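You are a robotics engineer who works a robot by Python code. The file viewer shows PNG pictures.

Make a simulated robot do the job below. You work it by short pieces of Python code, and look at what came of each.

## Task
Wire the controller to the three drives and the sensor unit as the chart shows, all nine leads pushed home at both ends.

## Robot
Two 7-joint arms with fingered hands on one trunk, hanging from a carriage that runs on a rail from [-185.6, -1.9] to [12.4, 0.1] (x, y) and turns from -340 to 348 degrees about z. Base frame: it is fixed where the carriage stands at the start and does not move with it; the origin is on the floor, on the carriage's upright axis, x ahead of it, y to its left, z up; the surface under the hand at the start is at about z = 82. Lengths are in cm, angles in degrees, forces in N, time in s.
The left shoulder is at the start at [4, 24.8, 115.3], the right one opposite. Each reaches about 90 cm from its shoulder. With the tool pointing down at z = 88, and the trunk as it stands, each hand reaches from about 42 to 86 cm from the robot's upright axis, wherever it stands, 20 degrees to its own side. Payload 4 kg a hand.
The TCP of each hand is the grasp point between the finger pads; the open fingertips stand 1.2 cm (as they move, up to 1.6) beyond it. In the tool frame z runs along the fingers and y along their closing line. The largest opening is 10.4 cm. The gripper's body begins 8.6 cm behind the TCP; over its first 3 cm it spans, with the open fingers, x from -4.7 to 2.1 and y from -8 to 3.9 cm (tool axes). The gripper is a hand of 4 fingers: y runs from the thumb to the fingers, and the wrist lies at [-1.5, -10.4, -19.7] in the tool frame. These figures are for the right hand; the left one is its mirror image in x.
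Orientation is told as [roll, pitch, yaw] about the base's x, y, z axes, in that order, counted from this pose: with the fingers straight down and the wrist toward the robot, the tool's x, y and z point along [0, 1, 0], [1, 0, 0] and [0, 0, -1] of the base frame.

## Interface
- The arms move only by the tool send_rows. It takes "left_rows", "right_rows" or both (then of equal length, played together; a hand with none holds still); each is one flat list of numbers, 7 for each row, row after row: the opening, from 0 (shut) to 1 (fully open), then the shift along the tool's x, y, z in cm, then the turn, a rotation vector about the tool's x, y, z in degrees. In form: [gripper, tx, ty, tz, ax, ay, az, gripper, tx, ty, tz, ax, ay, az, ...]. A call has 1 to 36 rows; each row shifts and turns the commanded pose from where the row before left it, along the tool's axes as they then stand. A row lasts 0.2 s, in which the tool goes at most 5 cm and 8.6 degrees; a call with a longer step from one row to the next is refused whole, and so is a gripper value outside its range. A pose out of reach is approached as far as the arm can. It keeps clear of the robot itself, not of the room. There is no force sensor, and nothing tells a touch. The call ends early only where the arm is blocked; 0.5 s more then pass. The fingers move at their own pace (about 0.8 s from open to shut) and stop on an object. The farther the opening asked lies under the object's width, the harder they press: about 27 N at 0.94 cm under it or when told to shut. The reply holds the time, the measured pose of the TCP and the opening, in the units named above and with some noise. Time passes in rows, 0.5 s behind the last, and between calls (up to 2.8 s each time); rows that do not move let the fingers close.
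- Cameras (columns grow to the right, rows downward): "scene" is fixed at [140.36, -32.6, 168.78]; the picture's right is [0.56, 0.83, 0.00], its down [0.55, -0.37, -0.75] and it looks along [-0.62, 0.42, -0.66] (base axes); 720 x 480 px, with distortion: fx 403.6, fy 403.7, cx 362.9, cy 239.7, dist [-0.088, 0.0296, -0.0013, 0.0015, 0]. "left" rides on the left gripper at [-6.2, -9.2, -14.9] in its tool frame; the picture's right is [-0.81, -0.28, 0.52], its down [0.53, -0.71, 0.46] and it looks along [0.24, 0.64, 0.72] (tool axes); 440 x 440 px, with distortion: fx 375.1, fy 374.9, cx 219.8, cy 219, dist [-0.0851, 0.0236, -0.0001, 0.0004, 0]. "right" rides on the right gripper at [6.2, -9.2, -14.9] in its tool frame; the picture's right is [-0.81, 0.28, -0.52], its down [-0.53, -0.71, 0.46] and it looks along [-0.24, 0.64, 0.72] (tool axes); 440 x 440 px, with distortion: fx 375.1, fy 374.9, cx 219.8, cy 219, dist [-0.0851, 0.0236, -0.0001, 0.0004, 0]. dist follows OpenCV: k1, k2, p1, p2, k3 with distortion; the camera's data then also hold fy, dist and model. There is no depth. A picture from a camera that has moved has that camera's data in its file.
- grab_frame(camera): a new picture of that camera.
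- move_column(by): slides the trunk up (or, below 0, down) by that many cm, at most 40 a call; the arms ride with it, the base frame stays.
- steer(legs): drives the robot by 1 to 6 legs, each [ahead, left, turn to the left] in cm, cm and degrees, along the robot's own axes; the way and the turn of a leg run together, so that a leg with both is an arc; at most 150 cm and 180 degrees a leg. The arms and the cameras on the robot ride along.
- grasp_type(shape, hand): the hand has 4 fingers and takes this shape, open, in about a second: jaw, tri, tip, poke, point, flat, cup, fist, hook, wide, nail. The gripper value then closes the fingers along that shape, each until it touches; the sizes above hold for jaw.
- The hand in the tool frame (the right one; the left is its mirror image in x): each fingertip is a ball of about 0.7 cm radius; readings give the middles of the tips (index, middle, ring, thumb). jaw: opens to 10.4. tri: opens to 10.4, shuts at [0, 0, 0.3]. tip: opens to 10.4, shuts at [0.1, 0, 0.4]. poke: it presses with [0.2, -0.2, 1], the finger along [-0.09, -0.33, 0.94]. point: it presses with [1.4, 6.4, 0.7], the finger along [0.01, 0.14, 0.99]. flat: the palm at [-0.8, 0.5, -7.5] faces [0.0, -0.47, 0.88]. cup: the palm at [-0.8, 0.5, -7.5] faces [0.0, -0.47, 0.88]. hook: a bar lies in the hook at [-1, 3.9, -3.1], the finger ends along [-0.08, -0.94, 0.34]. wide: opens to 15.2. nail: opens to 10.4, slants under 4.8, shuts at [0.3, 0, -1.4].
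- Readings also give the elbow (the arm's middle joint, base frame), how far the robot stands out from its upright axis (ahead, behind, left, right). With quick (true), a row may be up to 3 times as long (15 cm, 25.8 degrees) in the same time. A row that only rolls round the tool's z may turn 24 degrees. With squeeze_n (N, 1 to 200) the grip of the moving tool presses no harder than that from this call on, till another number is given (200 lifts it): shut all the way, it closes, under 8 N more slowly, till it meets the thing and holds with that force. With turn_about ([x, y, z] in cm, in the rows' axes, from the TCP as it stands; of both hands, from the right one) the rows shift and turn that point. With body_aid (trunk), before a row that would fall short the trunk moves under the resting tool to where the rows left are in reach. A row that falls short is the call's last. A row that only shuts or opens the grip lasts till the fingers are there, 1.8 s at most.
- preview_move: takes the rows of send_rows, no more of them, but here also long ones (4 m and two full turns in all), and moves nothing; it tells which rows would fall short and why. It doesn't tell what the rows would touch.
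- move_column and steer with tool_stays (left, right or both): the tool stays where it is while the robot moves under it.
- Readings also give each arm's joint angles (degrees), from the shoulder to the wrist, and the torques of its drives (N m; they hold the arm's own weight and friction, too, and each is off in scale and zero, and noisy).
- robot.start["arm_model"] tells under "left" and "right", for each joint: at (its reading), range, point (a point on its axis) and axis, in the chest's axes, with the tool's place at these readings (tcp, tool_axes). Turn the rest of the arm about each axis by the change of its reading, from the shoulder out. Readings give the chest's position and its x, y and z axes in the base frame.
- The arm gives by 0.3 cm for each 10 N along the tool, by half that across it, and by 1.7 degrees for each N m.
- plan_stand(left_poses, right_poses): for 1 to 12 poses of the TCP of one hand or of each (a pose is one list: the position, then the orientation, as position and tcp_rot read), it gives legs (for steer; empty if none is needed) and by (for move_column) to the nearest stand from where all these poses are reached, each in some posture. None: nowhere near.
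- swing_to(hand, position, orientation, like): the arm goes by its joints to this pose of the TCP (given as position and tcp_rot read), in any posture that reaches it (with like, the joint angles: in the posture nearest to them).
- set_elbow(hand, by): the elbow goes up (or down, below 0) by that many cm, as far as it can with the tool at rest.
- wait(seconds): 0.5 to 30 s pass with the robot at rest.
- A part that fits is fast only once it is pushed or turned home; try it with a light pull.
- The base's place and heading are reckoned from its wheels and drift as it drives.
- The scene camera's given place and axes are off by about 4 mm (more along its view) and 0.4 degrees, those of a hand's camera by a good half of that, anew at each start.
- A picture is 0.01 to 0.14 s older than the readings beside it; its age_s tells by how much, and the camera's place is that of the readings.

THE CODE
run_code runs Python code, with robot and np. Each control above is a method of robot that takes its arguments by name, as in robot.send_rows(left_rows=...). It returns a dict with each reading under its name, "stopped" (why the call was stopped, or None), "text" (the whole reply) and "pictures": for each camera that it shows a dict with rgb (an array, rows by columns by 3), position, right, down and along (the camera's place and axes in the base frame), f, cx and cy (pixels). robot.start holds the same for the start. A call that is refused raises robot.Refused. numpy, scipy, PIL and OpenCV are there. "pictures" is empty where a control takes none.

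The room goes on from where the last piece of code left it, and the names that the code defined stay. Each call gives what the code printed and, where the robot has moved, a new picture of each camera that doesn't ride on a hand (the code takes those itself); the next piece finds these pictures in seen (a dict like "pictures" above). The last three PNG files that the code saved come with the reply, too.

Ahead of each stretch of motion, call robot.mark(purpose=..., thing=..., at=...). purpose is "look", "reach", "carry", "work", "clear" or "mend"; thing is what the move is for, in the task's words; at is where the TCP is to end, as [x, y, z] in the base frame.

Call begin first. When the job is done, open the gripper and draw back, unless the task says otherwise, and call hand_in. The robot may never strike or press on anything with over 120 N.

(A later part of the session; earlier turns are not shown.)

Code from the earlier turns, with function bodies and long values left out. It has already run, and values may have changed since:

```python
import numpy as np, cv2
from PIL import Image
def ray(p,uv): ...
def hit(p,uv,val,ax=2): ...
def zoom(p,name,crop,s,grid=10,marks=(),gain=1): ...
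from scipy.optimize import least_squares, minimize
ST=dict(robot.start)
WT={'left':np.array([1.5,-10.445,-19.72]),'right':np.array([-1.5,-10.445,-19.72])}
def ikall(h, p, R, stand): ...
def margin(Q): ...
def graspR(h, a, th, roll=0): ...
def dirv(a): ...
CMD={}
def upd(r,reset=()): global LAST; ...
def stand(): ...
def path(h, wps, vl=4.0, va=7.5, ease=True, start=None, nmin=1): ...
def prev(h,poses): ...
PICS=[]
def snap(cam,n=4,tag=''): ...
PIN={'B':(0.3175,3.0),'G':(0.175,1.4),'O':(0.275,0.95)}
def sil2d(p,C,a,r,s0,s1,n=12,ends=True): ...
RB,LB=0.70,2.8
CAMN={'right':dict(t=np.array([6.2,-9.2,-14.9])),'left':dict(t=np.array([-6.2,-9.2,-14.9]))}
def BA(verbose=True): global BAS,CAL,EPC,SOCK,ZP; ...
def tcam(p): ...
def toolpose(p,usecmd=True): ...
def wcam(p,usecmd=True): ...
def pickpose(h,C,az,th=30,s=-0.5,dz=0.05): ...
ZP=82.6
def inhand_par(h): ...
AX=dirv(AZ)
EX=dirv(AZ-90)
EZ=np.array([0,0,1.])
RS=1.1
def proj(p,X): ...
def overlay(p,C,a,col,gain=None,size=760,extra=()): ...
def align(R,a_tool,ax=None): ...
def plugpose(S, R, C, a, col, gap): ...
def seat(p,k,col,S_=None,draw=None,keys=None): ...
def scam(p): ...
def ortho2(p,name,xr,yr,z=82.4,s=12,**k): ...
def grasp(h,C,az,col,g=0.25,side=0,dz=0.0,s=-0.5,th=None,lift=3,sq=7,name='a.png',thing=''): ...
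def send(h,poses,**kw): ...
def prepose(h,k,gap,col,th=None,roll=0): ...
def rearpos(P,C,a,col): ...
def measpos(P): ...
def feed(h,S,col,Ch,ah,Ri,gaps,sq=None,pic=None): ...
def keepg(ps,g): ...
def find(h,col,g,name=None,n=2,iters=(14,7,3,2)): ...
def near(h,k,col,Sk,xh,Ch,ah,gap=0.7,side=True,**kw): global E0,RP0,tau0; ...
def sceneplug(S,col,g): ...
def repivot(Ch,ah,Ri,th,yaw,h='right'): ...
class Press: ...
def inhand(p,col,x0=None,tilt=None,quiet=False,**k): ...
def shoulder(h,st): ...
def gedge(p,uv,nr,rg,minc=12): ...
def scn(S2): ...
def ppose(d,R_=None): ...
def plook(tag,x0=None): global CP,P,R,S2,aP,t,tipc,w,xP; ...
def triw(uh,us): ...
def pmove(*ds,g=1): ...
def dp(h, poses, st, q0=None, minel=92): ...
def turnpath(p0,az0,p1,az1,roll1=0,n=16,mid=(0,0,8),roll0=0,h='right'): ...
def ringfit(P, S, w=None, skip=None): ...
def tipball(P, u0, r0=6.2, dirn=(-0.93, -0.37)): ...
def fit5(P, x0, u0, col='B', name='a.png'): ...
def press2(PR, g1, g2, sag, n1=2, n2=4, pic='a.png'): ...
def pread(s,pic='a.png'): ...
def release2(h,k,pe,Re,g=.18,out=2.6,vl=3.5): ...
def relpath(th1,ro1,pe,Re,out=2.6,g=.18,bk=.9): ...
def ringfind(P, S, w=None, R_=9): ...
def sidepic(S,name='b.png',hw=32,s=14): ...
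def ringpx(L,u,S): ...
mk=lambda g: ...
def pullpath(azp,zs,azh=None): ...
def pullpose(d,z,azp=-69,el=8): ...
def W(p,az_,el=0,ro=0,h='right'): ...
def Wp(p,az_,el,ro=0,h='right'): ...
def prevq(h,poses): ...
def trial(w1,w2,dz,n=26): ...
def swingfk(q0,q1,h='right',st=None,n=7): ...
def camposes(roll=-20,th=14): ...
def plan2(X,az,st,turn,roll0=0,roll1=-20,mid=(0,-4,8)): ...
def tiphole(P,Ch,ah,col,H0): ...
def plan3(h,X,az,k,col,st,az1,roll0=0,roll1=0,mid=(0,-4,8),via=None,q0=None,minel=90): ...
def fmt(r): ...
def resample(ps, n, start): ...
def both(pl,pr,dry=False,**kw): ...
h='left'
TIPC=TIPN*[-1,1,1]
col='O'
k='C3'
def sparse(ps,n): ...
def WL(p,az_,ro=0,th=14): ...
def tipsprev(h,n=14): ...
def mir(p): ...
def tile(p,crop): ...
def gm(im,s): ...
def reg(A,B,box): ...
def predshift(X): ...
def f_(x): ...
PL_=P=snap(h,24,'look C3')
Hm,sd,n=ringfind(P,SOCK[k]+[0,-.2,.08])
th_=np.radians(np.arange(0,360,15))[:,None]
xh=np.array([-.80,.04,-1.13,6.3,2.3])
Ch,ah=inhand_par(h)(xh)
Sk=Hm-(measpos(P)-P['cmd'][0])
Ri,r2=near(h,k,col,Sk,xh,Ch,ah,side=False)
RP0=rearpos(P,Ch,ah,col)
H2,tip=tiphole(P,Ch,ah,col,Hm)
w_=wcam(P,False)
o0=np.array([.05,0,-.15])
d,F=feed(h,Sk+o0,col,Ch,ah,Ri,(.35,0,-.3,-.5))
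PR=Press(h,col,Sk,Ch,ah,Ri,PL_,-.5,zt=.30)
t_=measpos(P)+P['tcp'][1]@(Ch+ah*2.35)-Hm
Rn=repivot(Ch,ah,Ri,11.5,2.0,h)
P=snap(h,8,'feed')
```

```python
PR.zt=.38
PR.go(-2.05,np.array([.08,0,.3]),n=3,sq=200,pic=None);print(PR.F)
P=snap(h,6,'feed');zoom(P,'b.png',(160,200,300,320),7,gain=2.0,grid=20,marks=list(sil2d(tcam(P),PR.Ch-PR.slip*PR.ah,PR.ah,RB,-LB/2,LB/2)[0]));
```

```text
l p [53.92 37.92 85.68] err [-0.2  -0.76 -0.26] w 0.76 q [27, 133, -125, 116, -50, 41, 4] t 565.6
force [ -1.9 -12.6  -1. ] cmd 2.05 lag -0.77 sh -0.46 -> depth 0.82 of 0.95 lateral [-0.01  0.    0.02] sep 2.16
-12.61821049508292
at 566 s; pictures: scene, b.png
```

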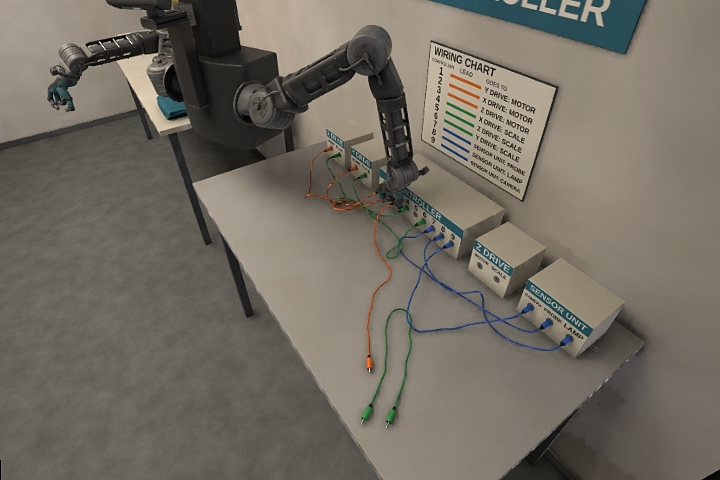

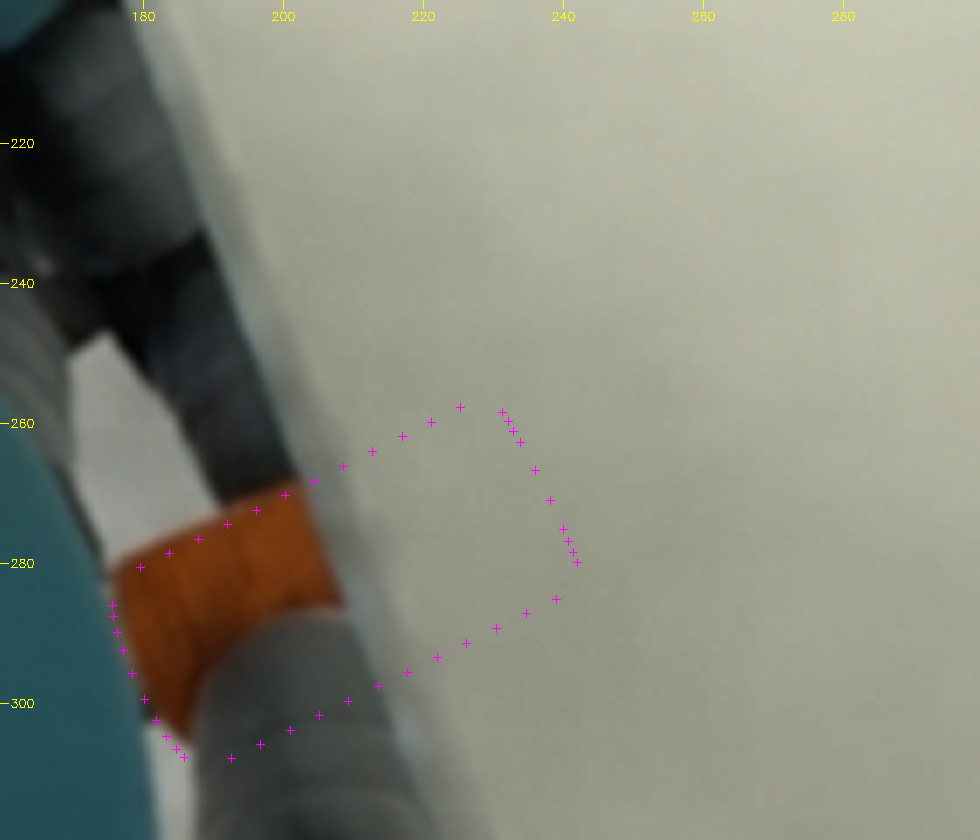

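```python
def finish(PR,k,thing,first=.45,maxn=2):
    for i in range(maxn):
        d0=PR.d;dg=first if i==0 else .3
        PR.go(PR.g-dg,-PR.e*.5+dg*.75*np.array([-.1*PR.sx,0,.25]),n=2 if dg>.4 else 1,pic=None);print('   F',round(PR.F,1))
        if PR.d-d0<.09 and PR.d>PIN[PR.col][1]-.2 and PR.F<-15:
            robot.mark(purpose='work',thing='light pull on '+thing,at=(CMD[PR.h][0]-1.9*AX).tolist());PR.pull(pic=None);print('   pull F',round(PR.F,1));break
        if PR.F<-21: break
    P=snap(PR.h,4,'feed');zoom(P,'b.png',(150,200,290,320),7,gain=2.0,grid=20,marks=list(sil2d(tcam(P),PR.Ch-PR.slip*PR.ah,PR.ah,RB,-LB/2,LB/2)[0]))
finish(PR,k,'orange lead 3 at controller socket 3')
```

```text
l p [53.93 38.07 85.66] err [-0.22 -1.06 -0.35] w 0.76 q [27, 133, -125, 116, -50, 41, 4] t 566.4
force [ -1.5 -18.5   1.1] cmd 2.50 lag -1.01 sh -0.48 -> depth 1.01 of 0.95 lateral [ 0.    0.   -0.06] sep 2.16
   F -18.5
l p [53.93 38.15 85.65] err [-0.24 -1.28 -0.45] w 0.72 q [27, 133, -125, 115, -49, 41, 3] t 566.9
force [ -2.5 -22.2  -1.1] cmd 2.80 lag -1.25 sh -0.51 -> depth 1.04 of 0.95 lateral [-0.05  0.    0.01] sep 2.08
   F -22.1
l p [53.89 37.83 85.63] err [-0.17  0.35 -0.02] w 0.69 q [26, 132, -124, 117, -50, 40, 6] t 568.0
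force [0.7 3.2 0.2] cmd 0.85 lag 0.37 sh -0.32 -> depth 0.90 of 0.95 lateral [ 0.01  0.   -0.01] sep 2.16
   pull F 3.2
at 568 s; pictures: scene, b.png
```

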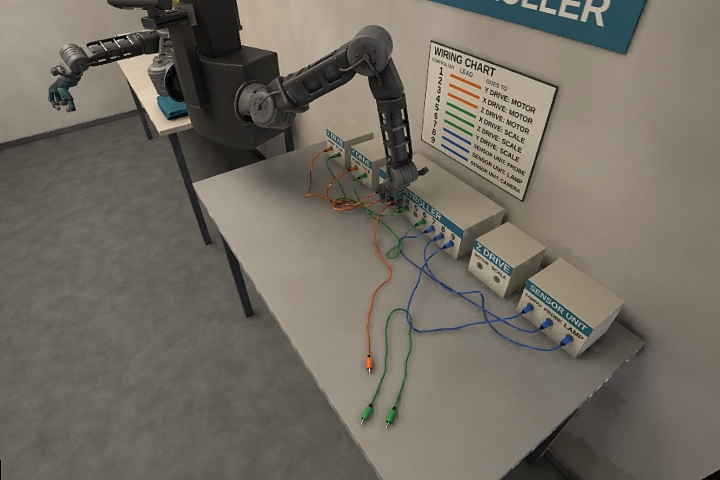

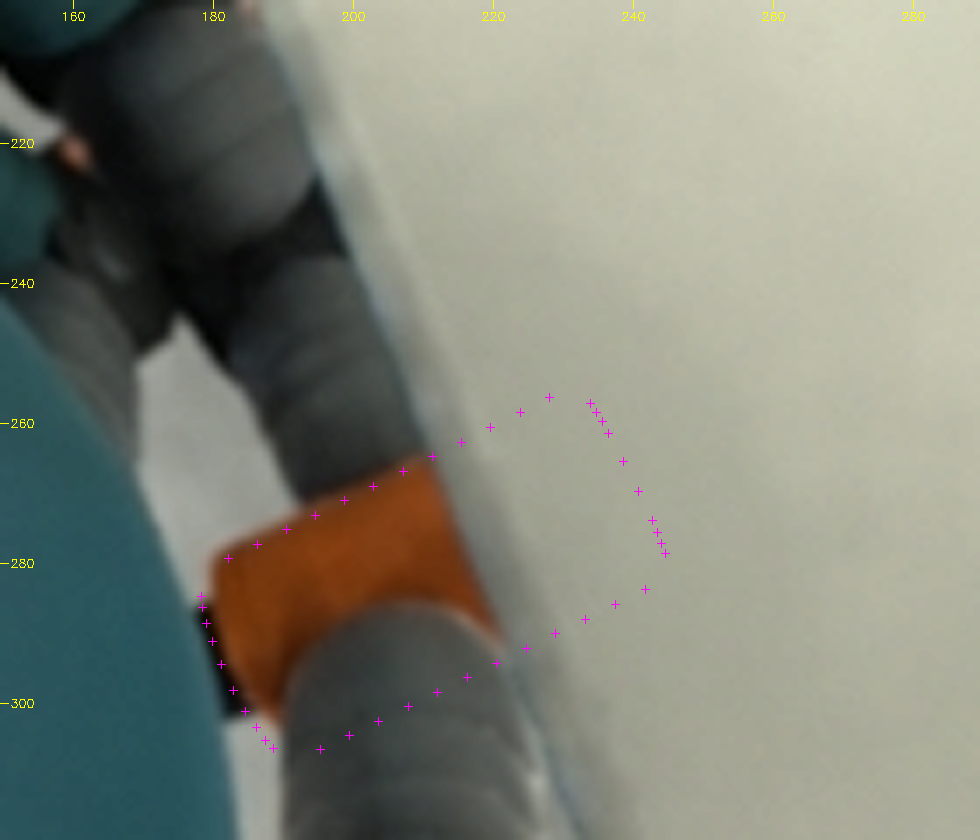

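```python
release2(h,k,CMD[h][0]+[1,-6,6],graspR(h,AX,20),g=.16)
P=snap(h,8,'after C3');seat(P,k,col,{k:Hm-(measpos(P)-P['cmd'][0])},draw='b.png')
Image.fromarray(np.clip(cv2.resize(P['rgb'],(880,880),interpolation=cv2.INTER_CUBIC)*1.5,0,255).astype(np.uint8)).save('a.png')
S2=snap('scene',4,'after C3');ortho2(S2,'c.png',(40,125),(-14,45),z=82.5,s=12);
```

```text
preview: 7 every row is in reach
l p [54.91 31.41 91.51] err [-0.15 -0.07 -0.14] w 1.7 q [11, 138, -103, 126, -50, 49, 22] t 569.9
seat C3 gap -0.04 [-5.21  5.89 -0.01  0.07] n 44 mad 0.28 mean 0.01
at 570 s; pictures: scene, b.png, a.png, c.png
```

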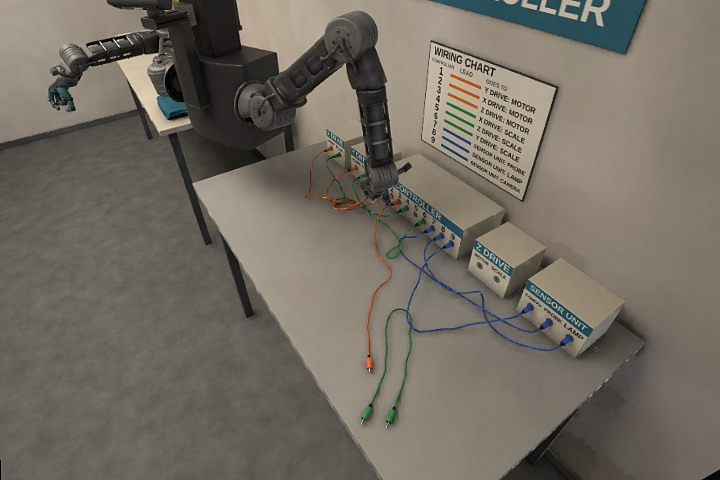

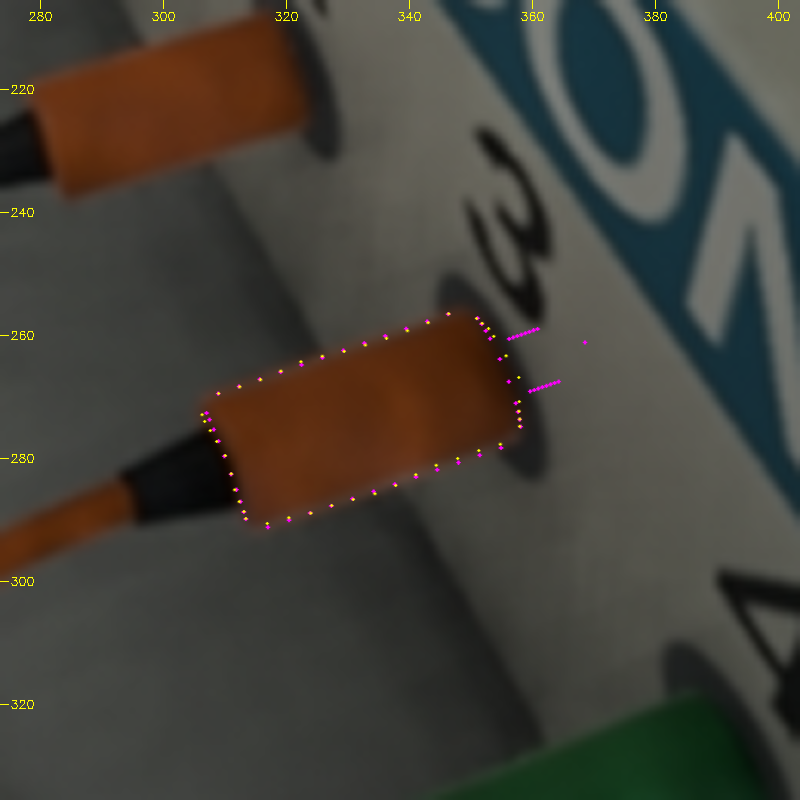

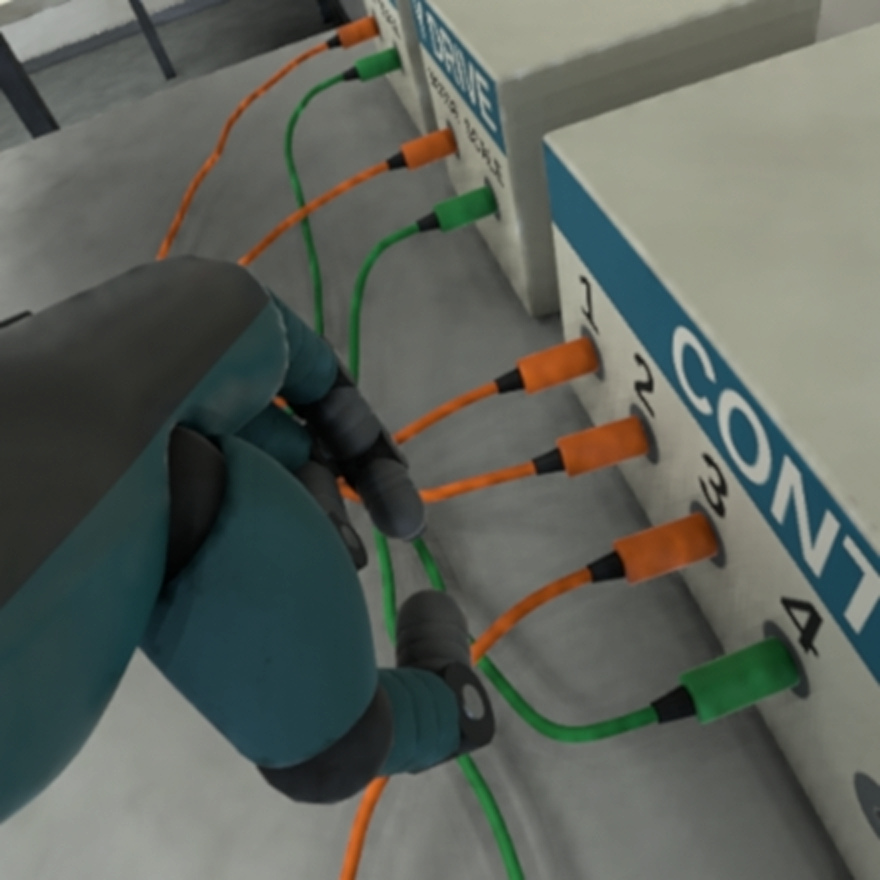

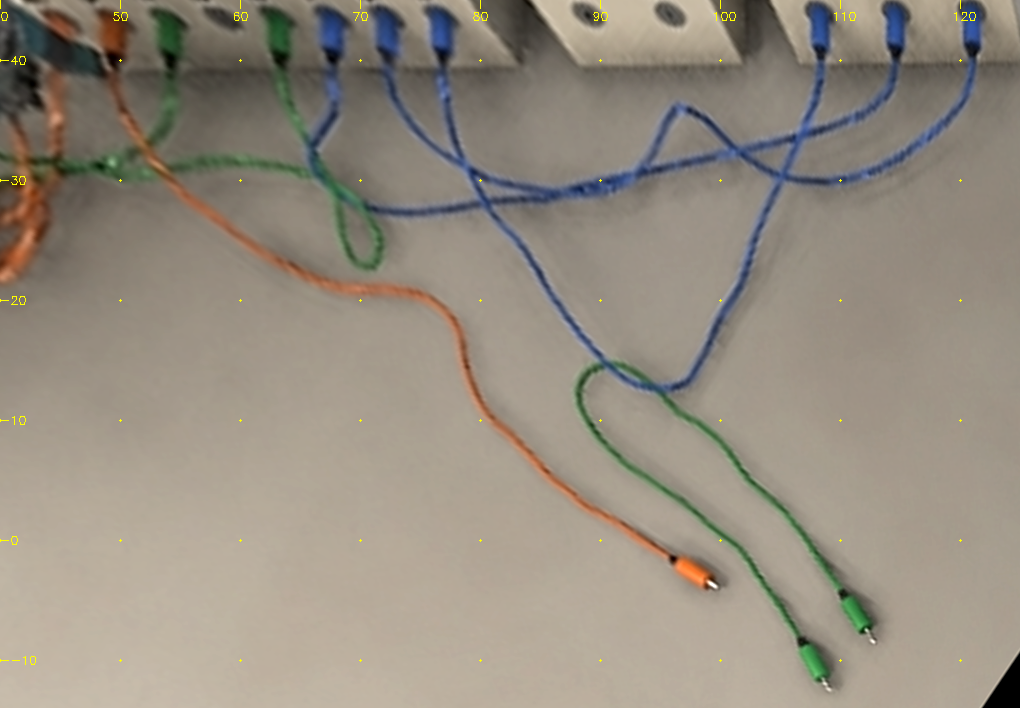

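```python
LwL=lambda p,R,st:np.linalg.norm(p+R@WT['left']-shoulder('left',st))
for k_,c_ in (('ZM','O'),('ZS','G')):
    for ro in (-12,-18,-24,-30):
        pe_,Re_=prepose(h,k_,-PIN[c_][1]-1.7,c_,14,roll=ro)
        o=[]
        for hd,z in ((-67.5,122),(-67.5,114),(-58,114),(-58,108)):
            st=(12.1,.1,hd,z);r_=ikall(h,pe_,Re_,st);m=-99
            if r_ is not None:
                mm=margin(r_[0]);mm[:,r_[1][:,2]<95]=-99;m=mm.max()
            o.append((round(LwL(pe_,Re_,st),1),round(m)))
        print(k_,ro,o)
print(ST['left_fingertips'])
XO=sceneplug(S2,'O',[97.7,-2.7]);XG1=sceneplug(S2,'G',[107.8,-10]);XG2=sceneplug(S2,'G',[111.3,-6.2])
```

```text
ZM -12 [(np.float64(69.3), -99), (np.float64(68.0), -99), (np.float64(67.7), 17), (np.float64(67.3), 19)]
ZM -18 [(np.float64(67.4), 21), (np.float64(66.0), 35), (np.float64(65.7), 34), (np.float64(65.3), 32)]
ZM -24 [(np.float64(65.4), 40), (np.float64(64.1), 42), (np.float64(63.7), 39), (np.float64(63.3), 40)]
ZM -30 [(np.float64(63.5), 44), (np.float64(62.1), 48), (np.float64(61.7), 42), (np.float64(61.3), 45)]
ZS -12 [(np.float64(75.2), -99), (np.float64(73.9), -99), (np.float64(73.7), -99), (np.float64(73.4), -99)]
ZS -18 [(np.float64(73.1), -99), (np.float64(71.9), -99), (np.float64(71.7), -99), (np.float64(71.4), -99)]
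ZS -24 [(np.float64(71.1), -99), (np.float64(69.9), -99), (np.float64(69.7), -99), (np.float64(69.4), -99)]
ZS -30 [(np.float64(69.2), -99), (np.float64(68.0), -99), (np.float64(67.6), 18), (np.float64(67.3), 23)]
[[-0.3, 1.62, -1.37], [0.83, -0.44, -4.83], [2.48, -0.66, -5.57], [-0.29, -1.7, -1.55]]
scene [97.67 -2.64 82.56]
scene [107.75 -10.16  82.56]
scene [111.28  -6.14  82.56]
at 570 s; pictures: none, as the robot has not moved
```

```python
col='G';k='ZS';az=-58;X=XG2
def pickposeL(C,az,ro=0,s=-.65,dz=0):
    a=dirv(az);R=graspR('left',a,14,ro);return np.array(C)+s*a+[0,0,dz]-R@TIPC,R
up=lambda ps,dz:[(p+[0,0,dz],R,g) for p,R,g in ps]
for DZ in (10,13):
  st=(12.1,.05,-67.45,122-DZ)
  for ro0 in (0,6):
    pp,Rg=pickposeL([X[0],X[1],ZP],az,ro0)
    pe,Re=prepose(h,k,3.5,col,14,roll=-38)
    psr=path(h,[WL((75,22,97),45)[:2]+(.23,),WL((98,4,98),-25)[:2]+(.23,),(pp+[0,0,3+DZ],Rg,.23)],vl=4.6,va=8)
    w=[WL((109,-1,89),-35,0),WL((103,12,92),20,-12),WL((99,24,91),72,-30),(pe+[0,-3,1.8],Re,0),(pe,Re,0)]
    pc=path(h,w,start=(pp+[0,0,3],Rg))
    print(DZ,ro0,'L pick %.1f end %.1f'%(LwL(pp,Rg,st),LwL(pe+AX*6.6,Re,st)),len(psr),len(pc),prevq(h,sparse(psr,12)+up([(pp,Rg,0)]+sparse(pc,20)+[(pe+AX*6.6,Re,0)],DZ)))
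print('cam at end',pe+AX*5.3+Re@CAMN[h]['t'],'wrist',pe+AX*5.3+Re@WT[h])
```

```text
10 0 L pick 64.6 end 65.2 20 23 ok
10 6 L pick 63.6 end 65.2 20 23 ok
13 0 L pick 64.1 end 65.1 20 23 ok
13 6 L pick 63.0 end 65.1 20 23 ok
cam at end [ 96.04  41.05 104.34] wrist [ 95.37  32.4  107.32]
at 570 s; pictures: scene
```

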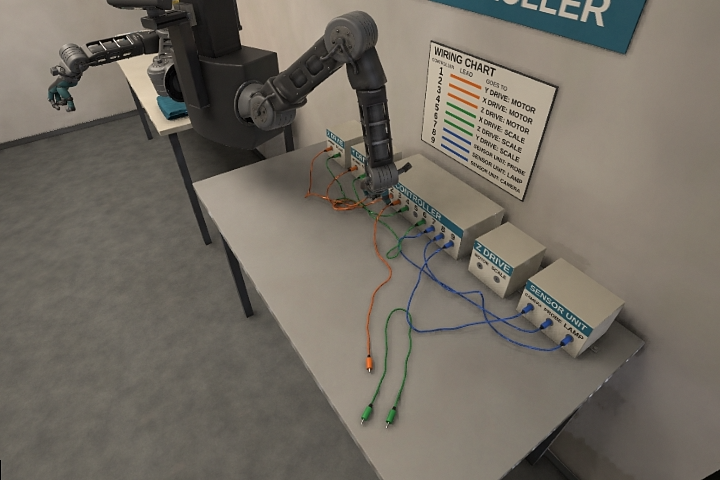

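```python
DZ=10;pp,Rg=pickposeL([X[0],X[1],ZP],az,0)
psr=path(h,[WL((75,22,97),45)[:2]+(.23,),WL((98,4,98),-25)[:2]+(.23,),(pp+[0,0,3.2+DZ],Rg,.23)],vl=4.6,va=8)
robot.mark(purpose='reach',thing='first plug of green lead 5',at=pp.tolist())
if prev(h,psr):
    send(h,psr);print(ST['left_elbow'],stand())
    if ST['left_elbow'][2]>106:
        r=robot.move_column(by=-DZ);upd(r,['left','right']);print(stand(),ST['left_position'],ST['left_elbow'])
        C_,az,n=find(h,col,[X[0],X[1],az],'b.png',n=6)
```

```text
preview: 20 every row is in reach
l p [110.87  -5.62  94.26] err [-0.19  0.04 -0.09] w 2.24 q [-56, 108, 12, 49, -90, 42, -90] t 574.5
[68.92, 7.89, 126.13] (11.98, 0.15, np.float64(-67.44316038400375), 122.46)
(11.99, 0.03, np.float64(-67.44845184580454), 112.08) [110.88, -5.56, 84.2] [68.65, 8.02, 115.84]
plug [111.13  -6.05 -55.56] n 38 mad 0.23 mean -0.03
at 576 s; pictures: scene, b.png
```

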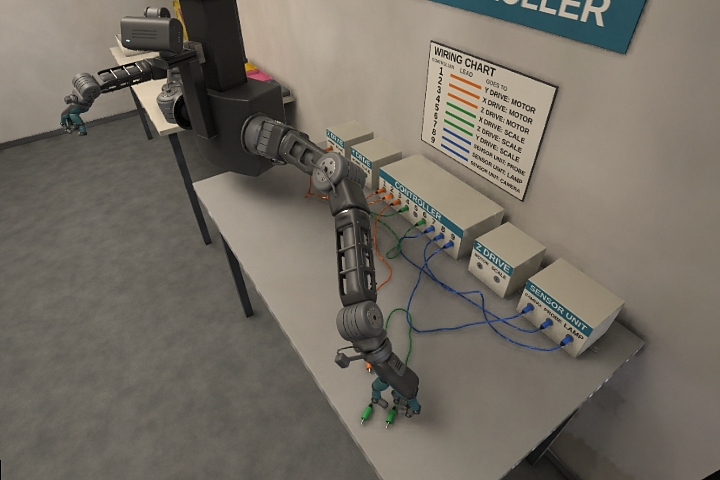

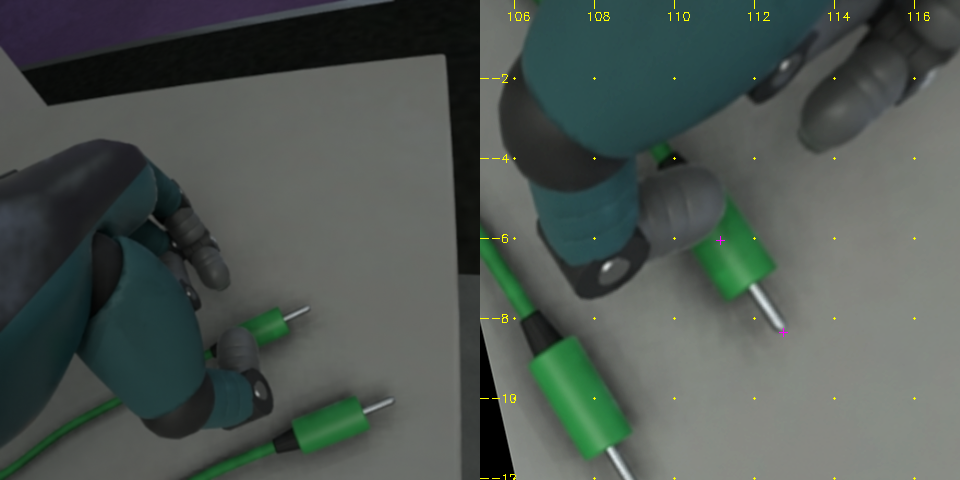

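```python
pp,Rg=pickpose(h,C_,az,th=14,s=-.65,dz=0)
w=[WL((109,-1,89),-35,0),WL((103,12,92),20,-12),WL((99,24,91),72,-30),(pe+[0,-3,1.8],Re,0),(pe,Re,0)]
pc=path(h,w,start=(pp+[0,0,3],Rg));ok=prevq(h,[(pp,Rg,0)]+pc+[(pe+AX*6.6,Re,0)]);print(ok)
if ok=='ok':
    xh,Ch,ah=grasp(h,C_,az,col,g=.23,dz=0.0,s=-.65,thing='first plug of green lead 5 to Z drive SCALE')
    P=snap(h,12,'lift')
    for tl in (0,2,4,6): inhand(P,col,xh,tilt=tl)
    zoom(P,'b.png',(175,235,285,315),9,gain=1.8,grid=10)
```

```text
ok
l p [110.97  -5.57  81.29] err [0.08 0.02 0.14] w 2.27 q [-64, 111, 13, 47, -85, 39, -87] t 577.4
down [-0.19  1.93 -1.43 -0.3  -1.9  -1.47] [ 9.49  6.59  3.15 -5.3  -0.13 -0.42 -0.11]
l p [110.99  -5.55  81.3 ] err [0.1  0.04 0.15] w 1.26 q [-64, 111, 13, 47, -85, 39, -87] t 578.1
l p [110.85  -5.61  84.22] err [-0.04 -0.02  0.07] w 1.01 q [-56, 110, 10, 49, -88, 42, -87] t 579.5
(raw face 4.8 rim 1) inhand [-0.8  -0.04 -1.18 12.74  0.42 -0.35  0.19] face 3.4 sd 0.2 n 67 rim 1 tip 1 mad 0.13 alts [(np.float64(3.4), np.float64(1.06))] pin [-3.53 -0.02 -0.56] sep 2.41 d 0.19
inhand [-0.8  -0.03 -1.16 15.55  2.06 -0.41 -0.9 ] face 0.1 sd 0.2 n 56 rim 0 tip 1 mad 0.12 alts [(np.float64(0.1), np.float64(0.92))] pin [-3.5   0.07 -0.41] sep 2.41 d 0.19
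inhand [-0.8  -0.04 -1.17 13.85  1.11 -0.35 -0.13] face 2.1 sd 0.2 n 56 rim 0 tip 1 mad 0.11 alts [(np.float64(2.1), np.float64(0.67))] pin [-3.52  0.02 -0.5 ] sep 2.41 d 0.19
inhand [-0.79 -0.05 -1.19 12.23  0.17 -0.45 -0.62] face 4.0 sd 0.2 n 66 rim 1 tip 1 mad 0.14 alts [(np.float64(4.0), np.float64(0.94))] pin [-3.53 -0.04 -0.59] sep 2.41 d 0.19
inhand [-0.79 -0.05 -1.2  10.69 -0.89 -0.52 -0.28] face 5.9 sd 0.2 n 65 rim 1 tip 1 mad 0.11 alts [(np.float64(5.9), np.float64(0.94))] pin [-3.55 -0.1  -0.68] sep 2.41 d 0.19
at 580 s; pictures: scene, a.png, b.png
```

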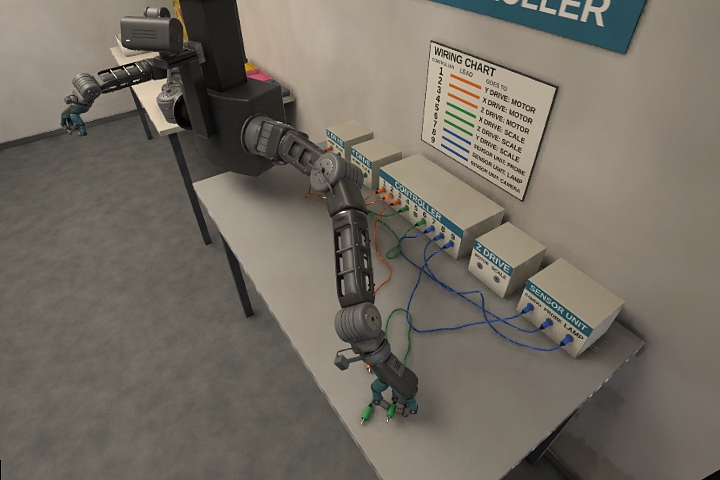

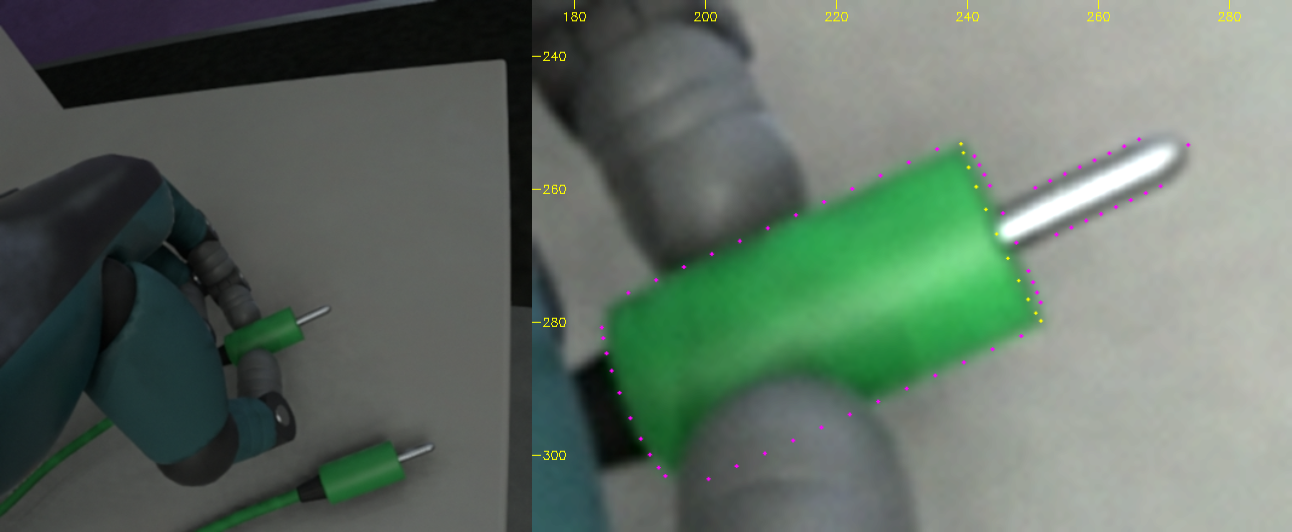

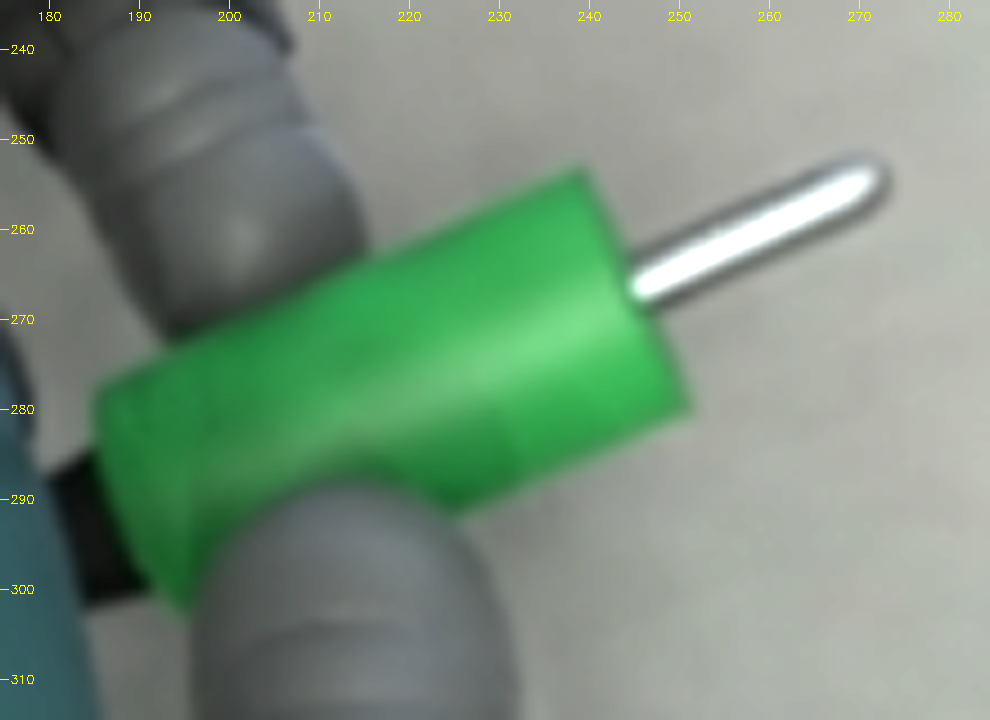

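```python
Pa=[p for p in PICS if p['tag']=='after C9' and p['cam']=='right'][-1];Pb=[p for p in PICS if p['tag']=='overview' and p['cam']=='right'][-1];Pc=[p for p in PICS if p['tag']=='look C9' and p['cam']=='right'][-1]
def tri(obs):
    A=np.zeros((3,3));b=np.zeros(3)
    for w,uv in obs:
        d=ray(w,np.array(uv,float));d/=np.linalg.norm(d);M=np.eye(3)-np.outer(d,d);A+=M;b+=M@w['position']
    X=np.linalg.solve(A,b);return X,[np.round(proj(w,X)-uv,1) for w,uv in obs]
print(tri([(wcam(Pa,False),(233,151)),(wcam(Pb,False),(167,212)),(scam(S2),proj(scam(S2),np.array([96.5,36.2,82.5])))]))
a=zoom(Pa,None,(200,110,300,190),6,gain=1.4,grid=10);b=zoom(Pb,None,(130,180,230,260),6,gain=1.4,grid=10)
Image.fromarray(np.hstack([a,b])).save('a.png')
for z in (84,85,86,87,88): print(z,hit(wcam(Pa,False),np.array([245.,146]),z),hit(wcam(Pa,False),np.array([245.,158]),z),hit(wcam(Pb,False),np.array([171.,212]),z))
```

```text
(array([97.98, 33.82, 85.31]), [array([ 1.3, -1.3]), array([-1.5,  0.2]), array([-0.2,  0.3])])
84 [100.72  33.09  84.  ] [98.96 32.64 84.  ] [99.49 33.55 84.  ]
85 [99.45 33.04 85.  ] [97.76 32.61 85.  ] [98.73 33.34 85.  ]
86 [98.17 32.99 86.  ] [96.56 32.58 86.  ] [97.97 33.12 86.  ]
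87 [96.9  32.94 87.  ] [95.35 32.55 87.  ] [97.2 32.9 87. ]
88 [95.62 32.9  88.  ] [94.15 32.52 88.  ] [96.44 32.69 88.  ]
at 580 s; pictures: a.png
```

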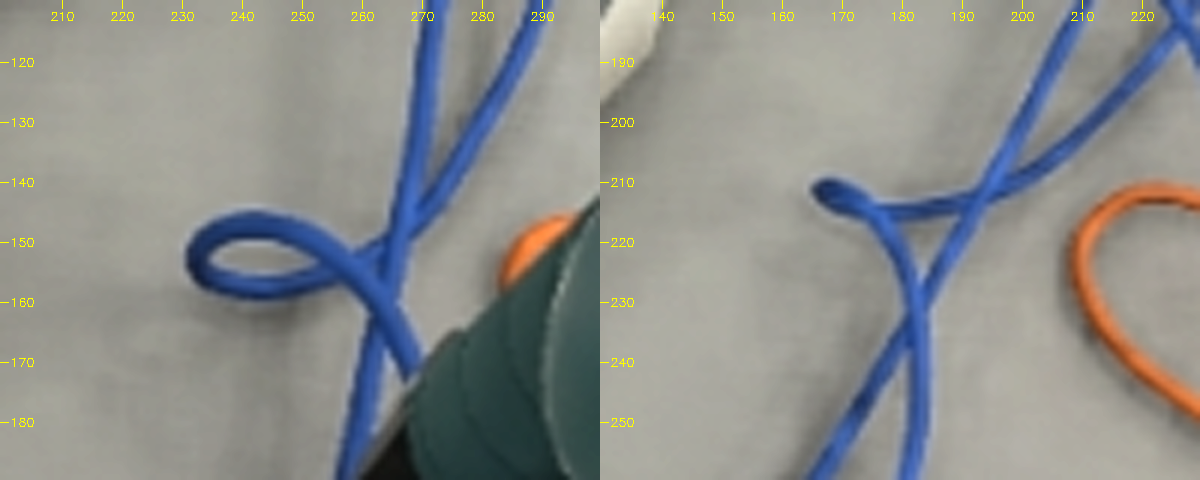

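```python
xh,Ch,ah=inhand(P,col,xh,tilt=3)
pe2=pe+[0,.2,1.6]
w=[WL((109,-1,89),-35,0),WL((103,12,92.5),20,-12),WL((99,24,92),72,-30),(pe2+[0,-3,1.6],Re,0),(pe2,Re,0)]
ps=keepg(path(h,w,vl=3.2),0)
robot.mark(purpose='carry',thing='first plug of green lead 5 to Z drive SCALE',at=pe2.tolist())
if prev(h,ps+[(pe+AX*3,Re,0),(pe+AX*6.6,Re,0)]): send(h,ps,squeeze_n=10)
print(ST['left_elbow'],stand())
S=snap('scene',3,'pre ZS'); ortho2(S,'c.png',(40,125),(-14,45),z=82.5,s=12)
PL_=P=snap(h,16,'look ZS');xh,Ch,ah=inhand(P,col,xh);Hm,sd,n=ringfind(P,SOCK[k]+[0,-.2,.08]);print(Hm,Hm-SOCK[k],sd,n,measpos(P)-P['cmd'][0])
Image.fromarray(np.hstack([np.clip(cv2.resize(P['rgb'],(532,532))*1.4,0,255).astype(np.uint8),cv2.resize(overlay(tcam(P),Ch,ah,col),(760,532))])).save('a.png')
```

```text
inhand [-0.8  -0.04 -1.18 13.01  0.68 -0.34  0.2 ] face 3.0 sd 0.2 n 66 rim 1 tip 1 mad 0.11 alts [(np.float64(3.0), np.float64(0.96))] pin [-3.53 -0.01 -0.54] sep 2.41 d 0.19
preview: 25 every row is in reach
l p [98.9  33.65 87.68] err [ 0.22  0.09 -0.02] w 0.95 q [28, 114, -88, 54, -46, 64, 8] t 584.6
[63.13, 22.36, 121.58] (11.98, 0.03, np.float64(-67.44845184580454), 112.07)
(raw face 8.1 rim 1) inhand [-0.77 -0.06 -1.16  9.94 -1.29 -0.36  0.23] face 6.8 sd 0.2 n 52 rim 1 tip 1 mad 0.24 alts [(np.float64(6.8), np.float64(1.59))] pin [-3.53 -0.12 -0.68] sep 2.41 d 0.23
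[97.78 40.08 86.66] [-0.25  0.   -0.09] [0.01 0.01 0.06] 48 [0.32 0.12 0.02]
at 585 s; pictures: scene, c.png, a.png
```

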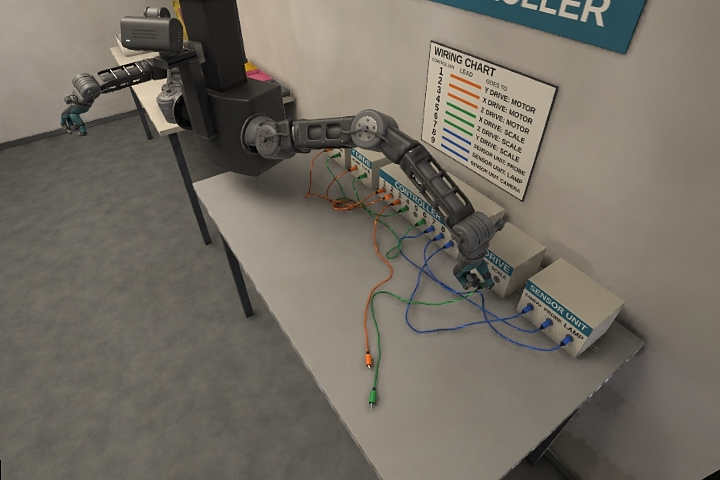

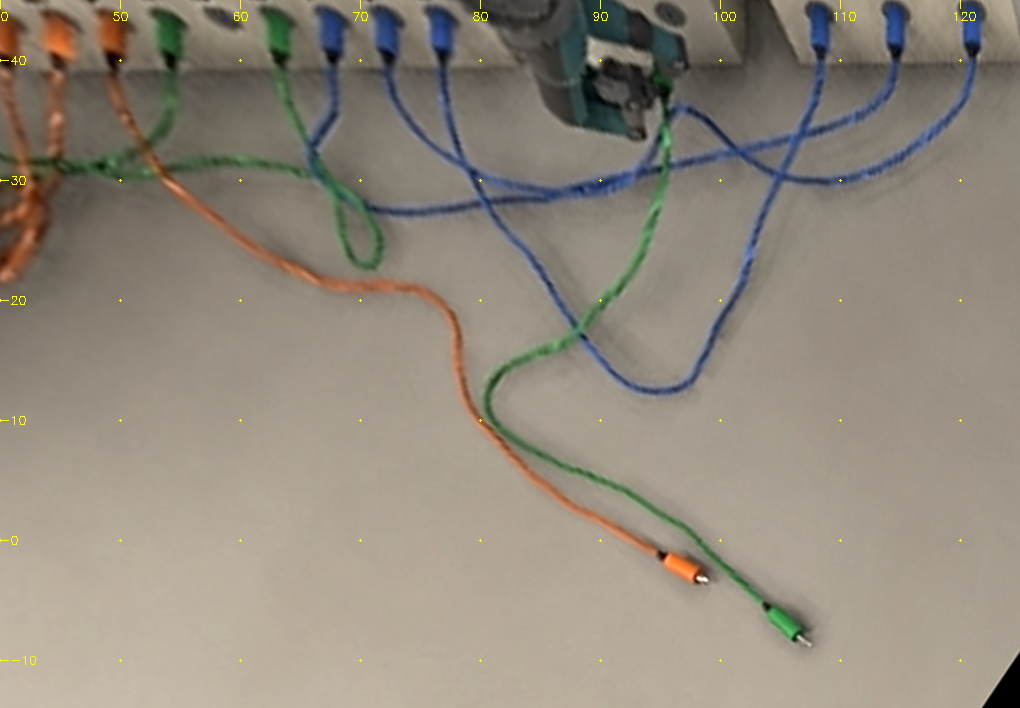

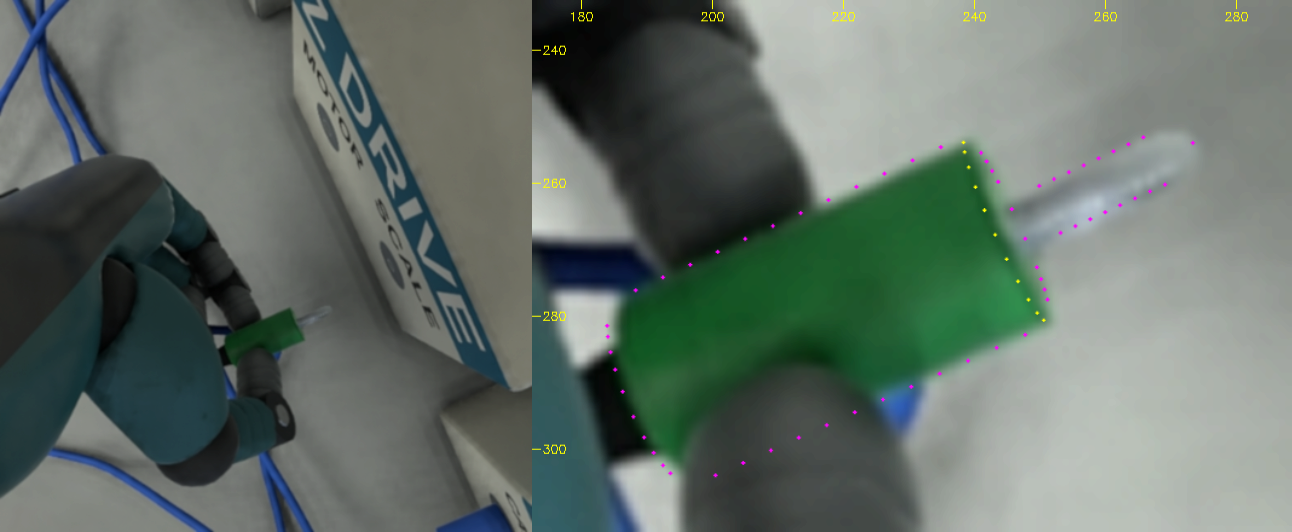

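```python
PL_=P=snap(h,30,'look ZS');w_=wcam(P,False)
def ringz(P,S,z,w=None):
    w=wcam(P,False) if w is None else w;th=np.radians(np.arange(0,360,7.5))[:,None];d=S-w['position'];X=S+d*(z-S[2])/d[2];x=np.r_[X[:2],RS]
    ring=lambda x,t:np.r_[x[:2],z]+x[2]*(np.cos(t)*EX+np.sin(t)*EZ)
    for rg in (3,2,1.5):
        U=proj(w,ring(x,th));Tn=proj(w,ring(x,th+.01))-U;N=np.c_[Tn[:,1],-Tn[:,0]];N/=np.linalg.norm(N,axis=1)[:,None];E=gedge(w,U,N,rg)
        r=least_squares(lambda x:np.nan_to_num(((E-proj(w,ring(x,th)))*N).sum(1))/.2,x,loss='soft_l1');x=r.x
    return np.r_[x[:2],z],x[2],np.median(np.abs(r.fun))*.2
mk=[]
for k_ in ('ZM','ZS'):
    H_,sd,n=ringfind(P,SOCK[k_]+[-.2,0,.08]);Hz,rr,mad=ringz(P,H_,86.85);print(k_,H_,sd,'| z fixed',Hz,'radius %.3f of %.3f mad %.2f'%(rr,RS,mad))
    mk+=list(proj(w_,Hz+RS*(np.cos(th_)*EX+np.sin(th_)*EZ)))
for p in PICS:
    if p['cam']=='right' and p['tag'] in('after C9','overview') and 'tcp' in p:
        print(p['tag'],[ringfind(p,SOCK[k_]+[-.1,-.15,.08])[:2] for k_ in ('ZM','ZS')])
a=zoom(P,None,(300,185,350,255),11,gain=2.2,marks=mk);b=zoom(P,None,(228,240,283,310),11,gain=2.2)
Image.fromarray(np.hstack([a,b])).save('a.png')
```

```text
ZM [91.28 40.03 86.55] [0.02 0.01 0.07] | z fixed [91.36 39.97 86.85] radius 1.083 of 1.100 mad 0.07
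ZS [97.78 40.08 86.67] [0.01 0.01 0.06] | z fixed [97.77 40.05 86.85] radius 1.089 of 1.100 mad 0.08
after C9 [(array([91.47, 39.89, 86.78]), array([0.1 , 0.04, 0.1 ])), (array([97.98, 39.99, 86.7 ]), array([0.17, 0.05, 0.13]))]
overview [(array([91.62, 40.02, 86.58]), array([0.13, 0.09, 0.21])), (array([98.51, 40.32, 86.01]), array([0.21, 0.11, 0.28]))]
at 585 s; pictures: a.png
```

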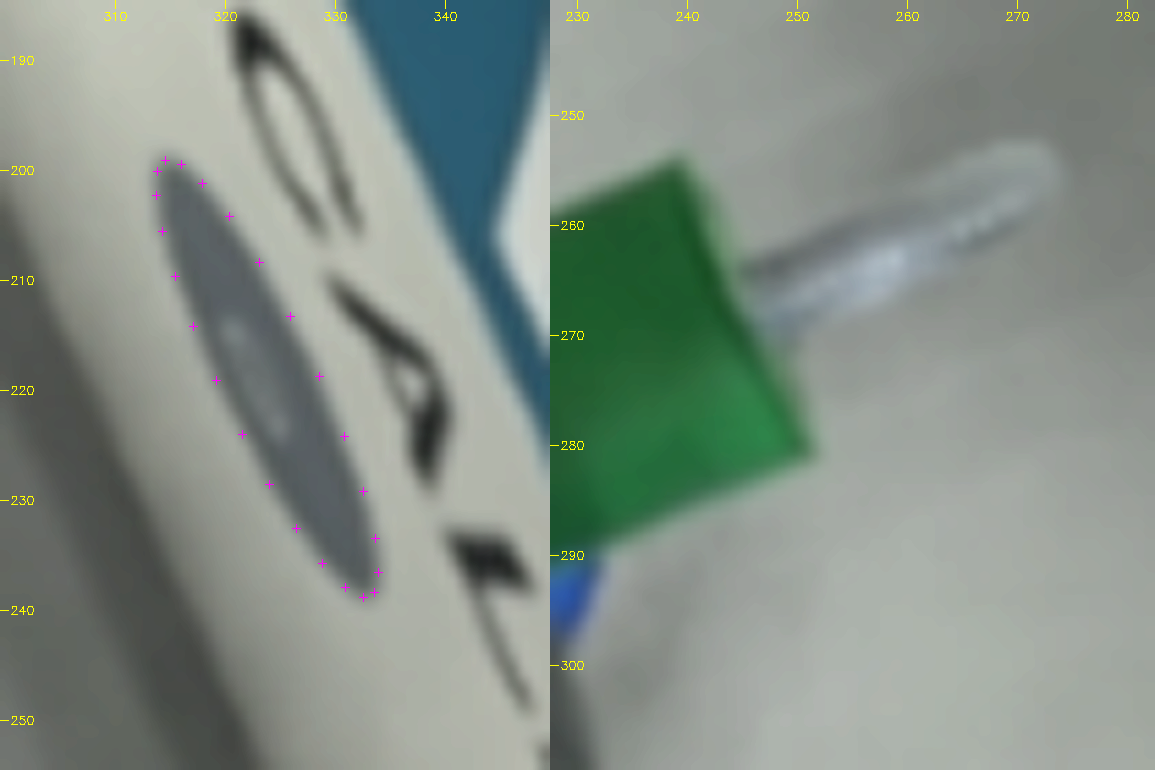

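```python
xh,Ch,ah=inhand(P,col,xh,tilt=4.5);print(proj(tcam(P),Ch+ah*2.8))
Hm=np.array([97.77,40.05,86.8])
Sk=Hm-(measpos(P)-P['cmd'][0])
robot.mark(purpose='carry',thing='green lead 5 into Z drive SCALE',at=plugpose(Sk,align(CMD[h][1],ah),Ch,ah,col,0).tolist())
Ri,r2=near(h,k,col,Sk,xh,Ch,ah,side=False)
P=snap(h,20,'near ZS');RP0=rearpos(P,Ch,ah,col);print('RP0',RP0)
def measpos2(P):
    hh=P['cam'];R=toolpose(P,False)[1];return P['position']-R@CAMN[hh]['t']
print('err cam-based look',measpos2(PL_)-PL_['cmd'][0],'near',measpos2(P)-P['cmd'][0])
tip=measpos(P)+toolpose(P,False)[1]@(Ch+ah*2.8);print('tip-hole',tip-Hm)
w_=wcam(P,False);zoom(P,'b.png',(200,205,320,305),8,gain=2.0,grid=20,marks=[proj(w_,Hm),proj(w_,Hm-.7*AX),proj(w_,Hm-2*AX),tuple(proj(w_,tip))+((0,255,255),)]+list(proj(w_,Hm+RS*(np.cos(th_[::3])*EX+np.sin(th_[::3])*EZ))))
Sx=snap('scene',24,'near ZS');u=proj(scam(Sx),Hm).astype(int);zoom(Sx,'c.png',(u[0]-30,u[1]-18,u[0]+14,u[1]+18),22,gain=1.5,grid=10,marks=[proj(scam(Sx),Hm),tuple(proj(scam(Sx),tip))+((0,255,255),)]);
```

```text
inhand [-0.79 -0.06 -1.16 12.26 -1.27 -0.36  1.11] face 4.7 sd 0.2 n 51 rim 1 tip 1 mad 0.37 alts [(np.float64(4.7), np.float64(1.95))] pin [-3.52 -0.12 -0.57] sep 2.41 d 0.21
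[274.2  254.98]
l p [98.42 35.91 85.85] err [ 0.16 -0.    0.12] w 0.95 q [33, 113, -96, 51, -41, 63, 3] t 585.6
(raw face 8.5 rim 1) inhand [-0.8  -0.05 -1.16  9.24 -1.13 -0.09  1.86] face 7.2 sd 0.2 n 48 rim 1 tip 0 mad 0.27 alts [(np.float64(7.2), np.float64(1.91))] pin [-3.56 -0.11 -0.71] sep 2.41 d 0.24
err look [0.32 0.12 0.02] near [ 0.14 -0.12  0.1 ] pin moved (base) [-0.1   0.01  0.11]
RP0 -5.551115123125783e-16
err cam-based look [0.42 0.15 0.05] near [ 0.11 -0.23  0.07]
tip-hole [-0.16 -0.93  0.08]
at 586 s; pictures: scene, a.png, b.png, c.png
```

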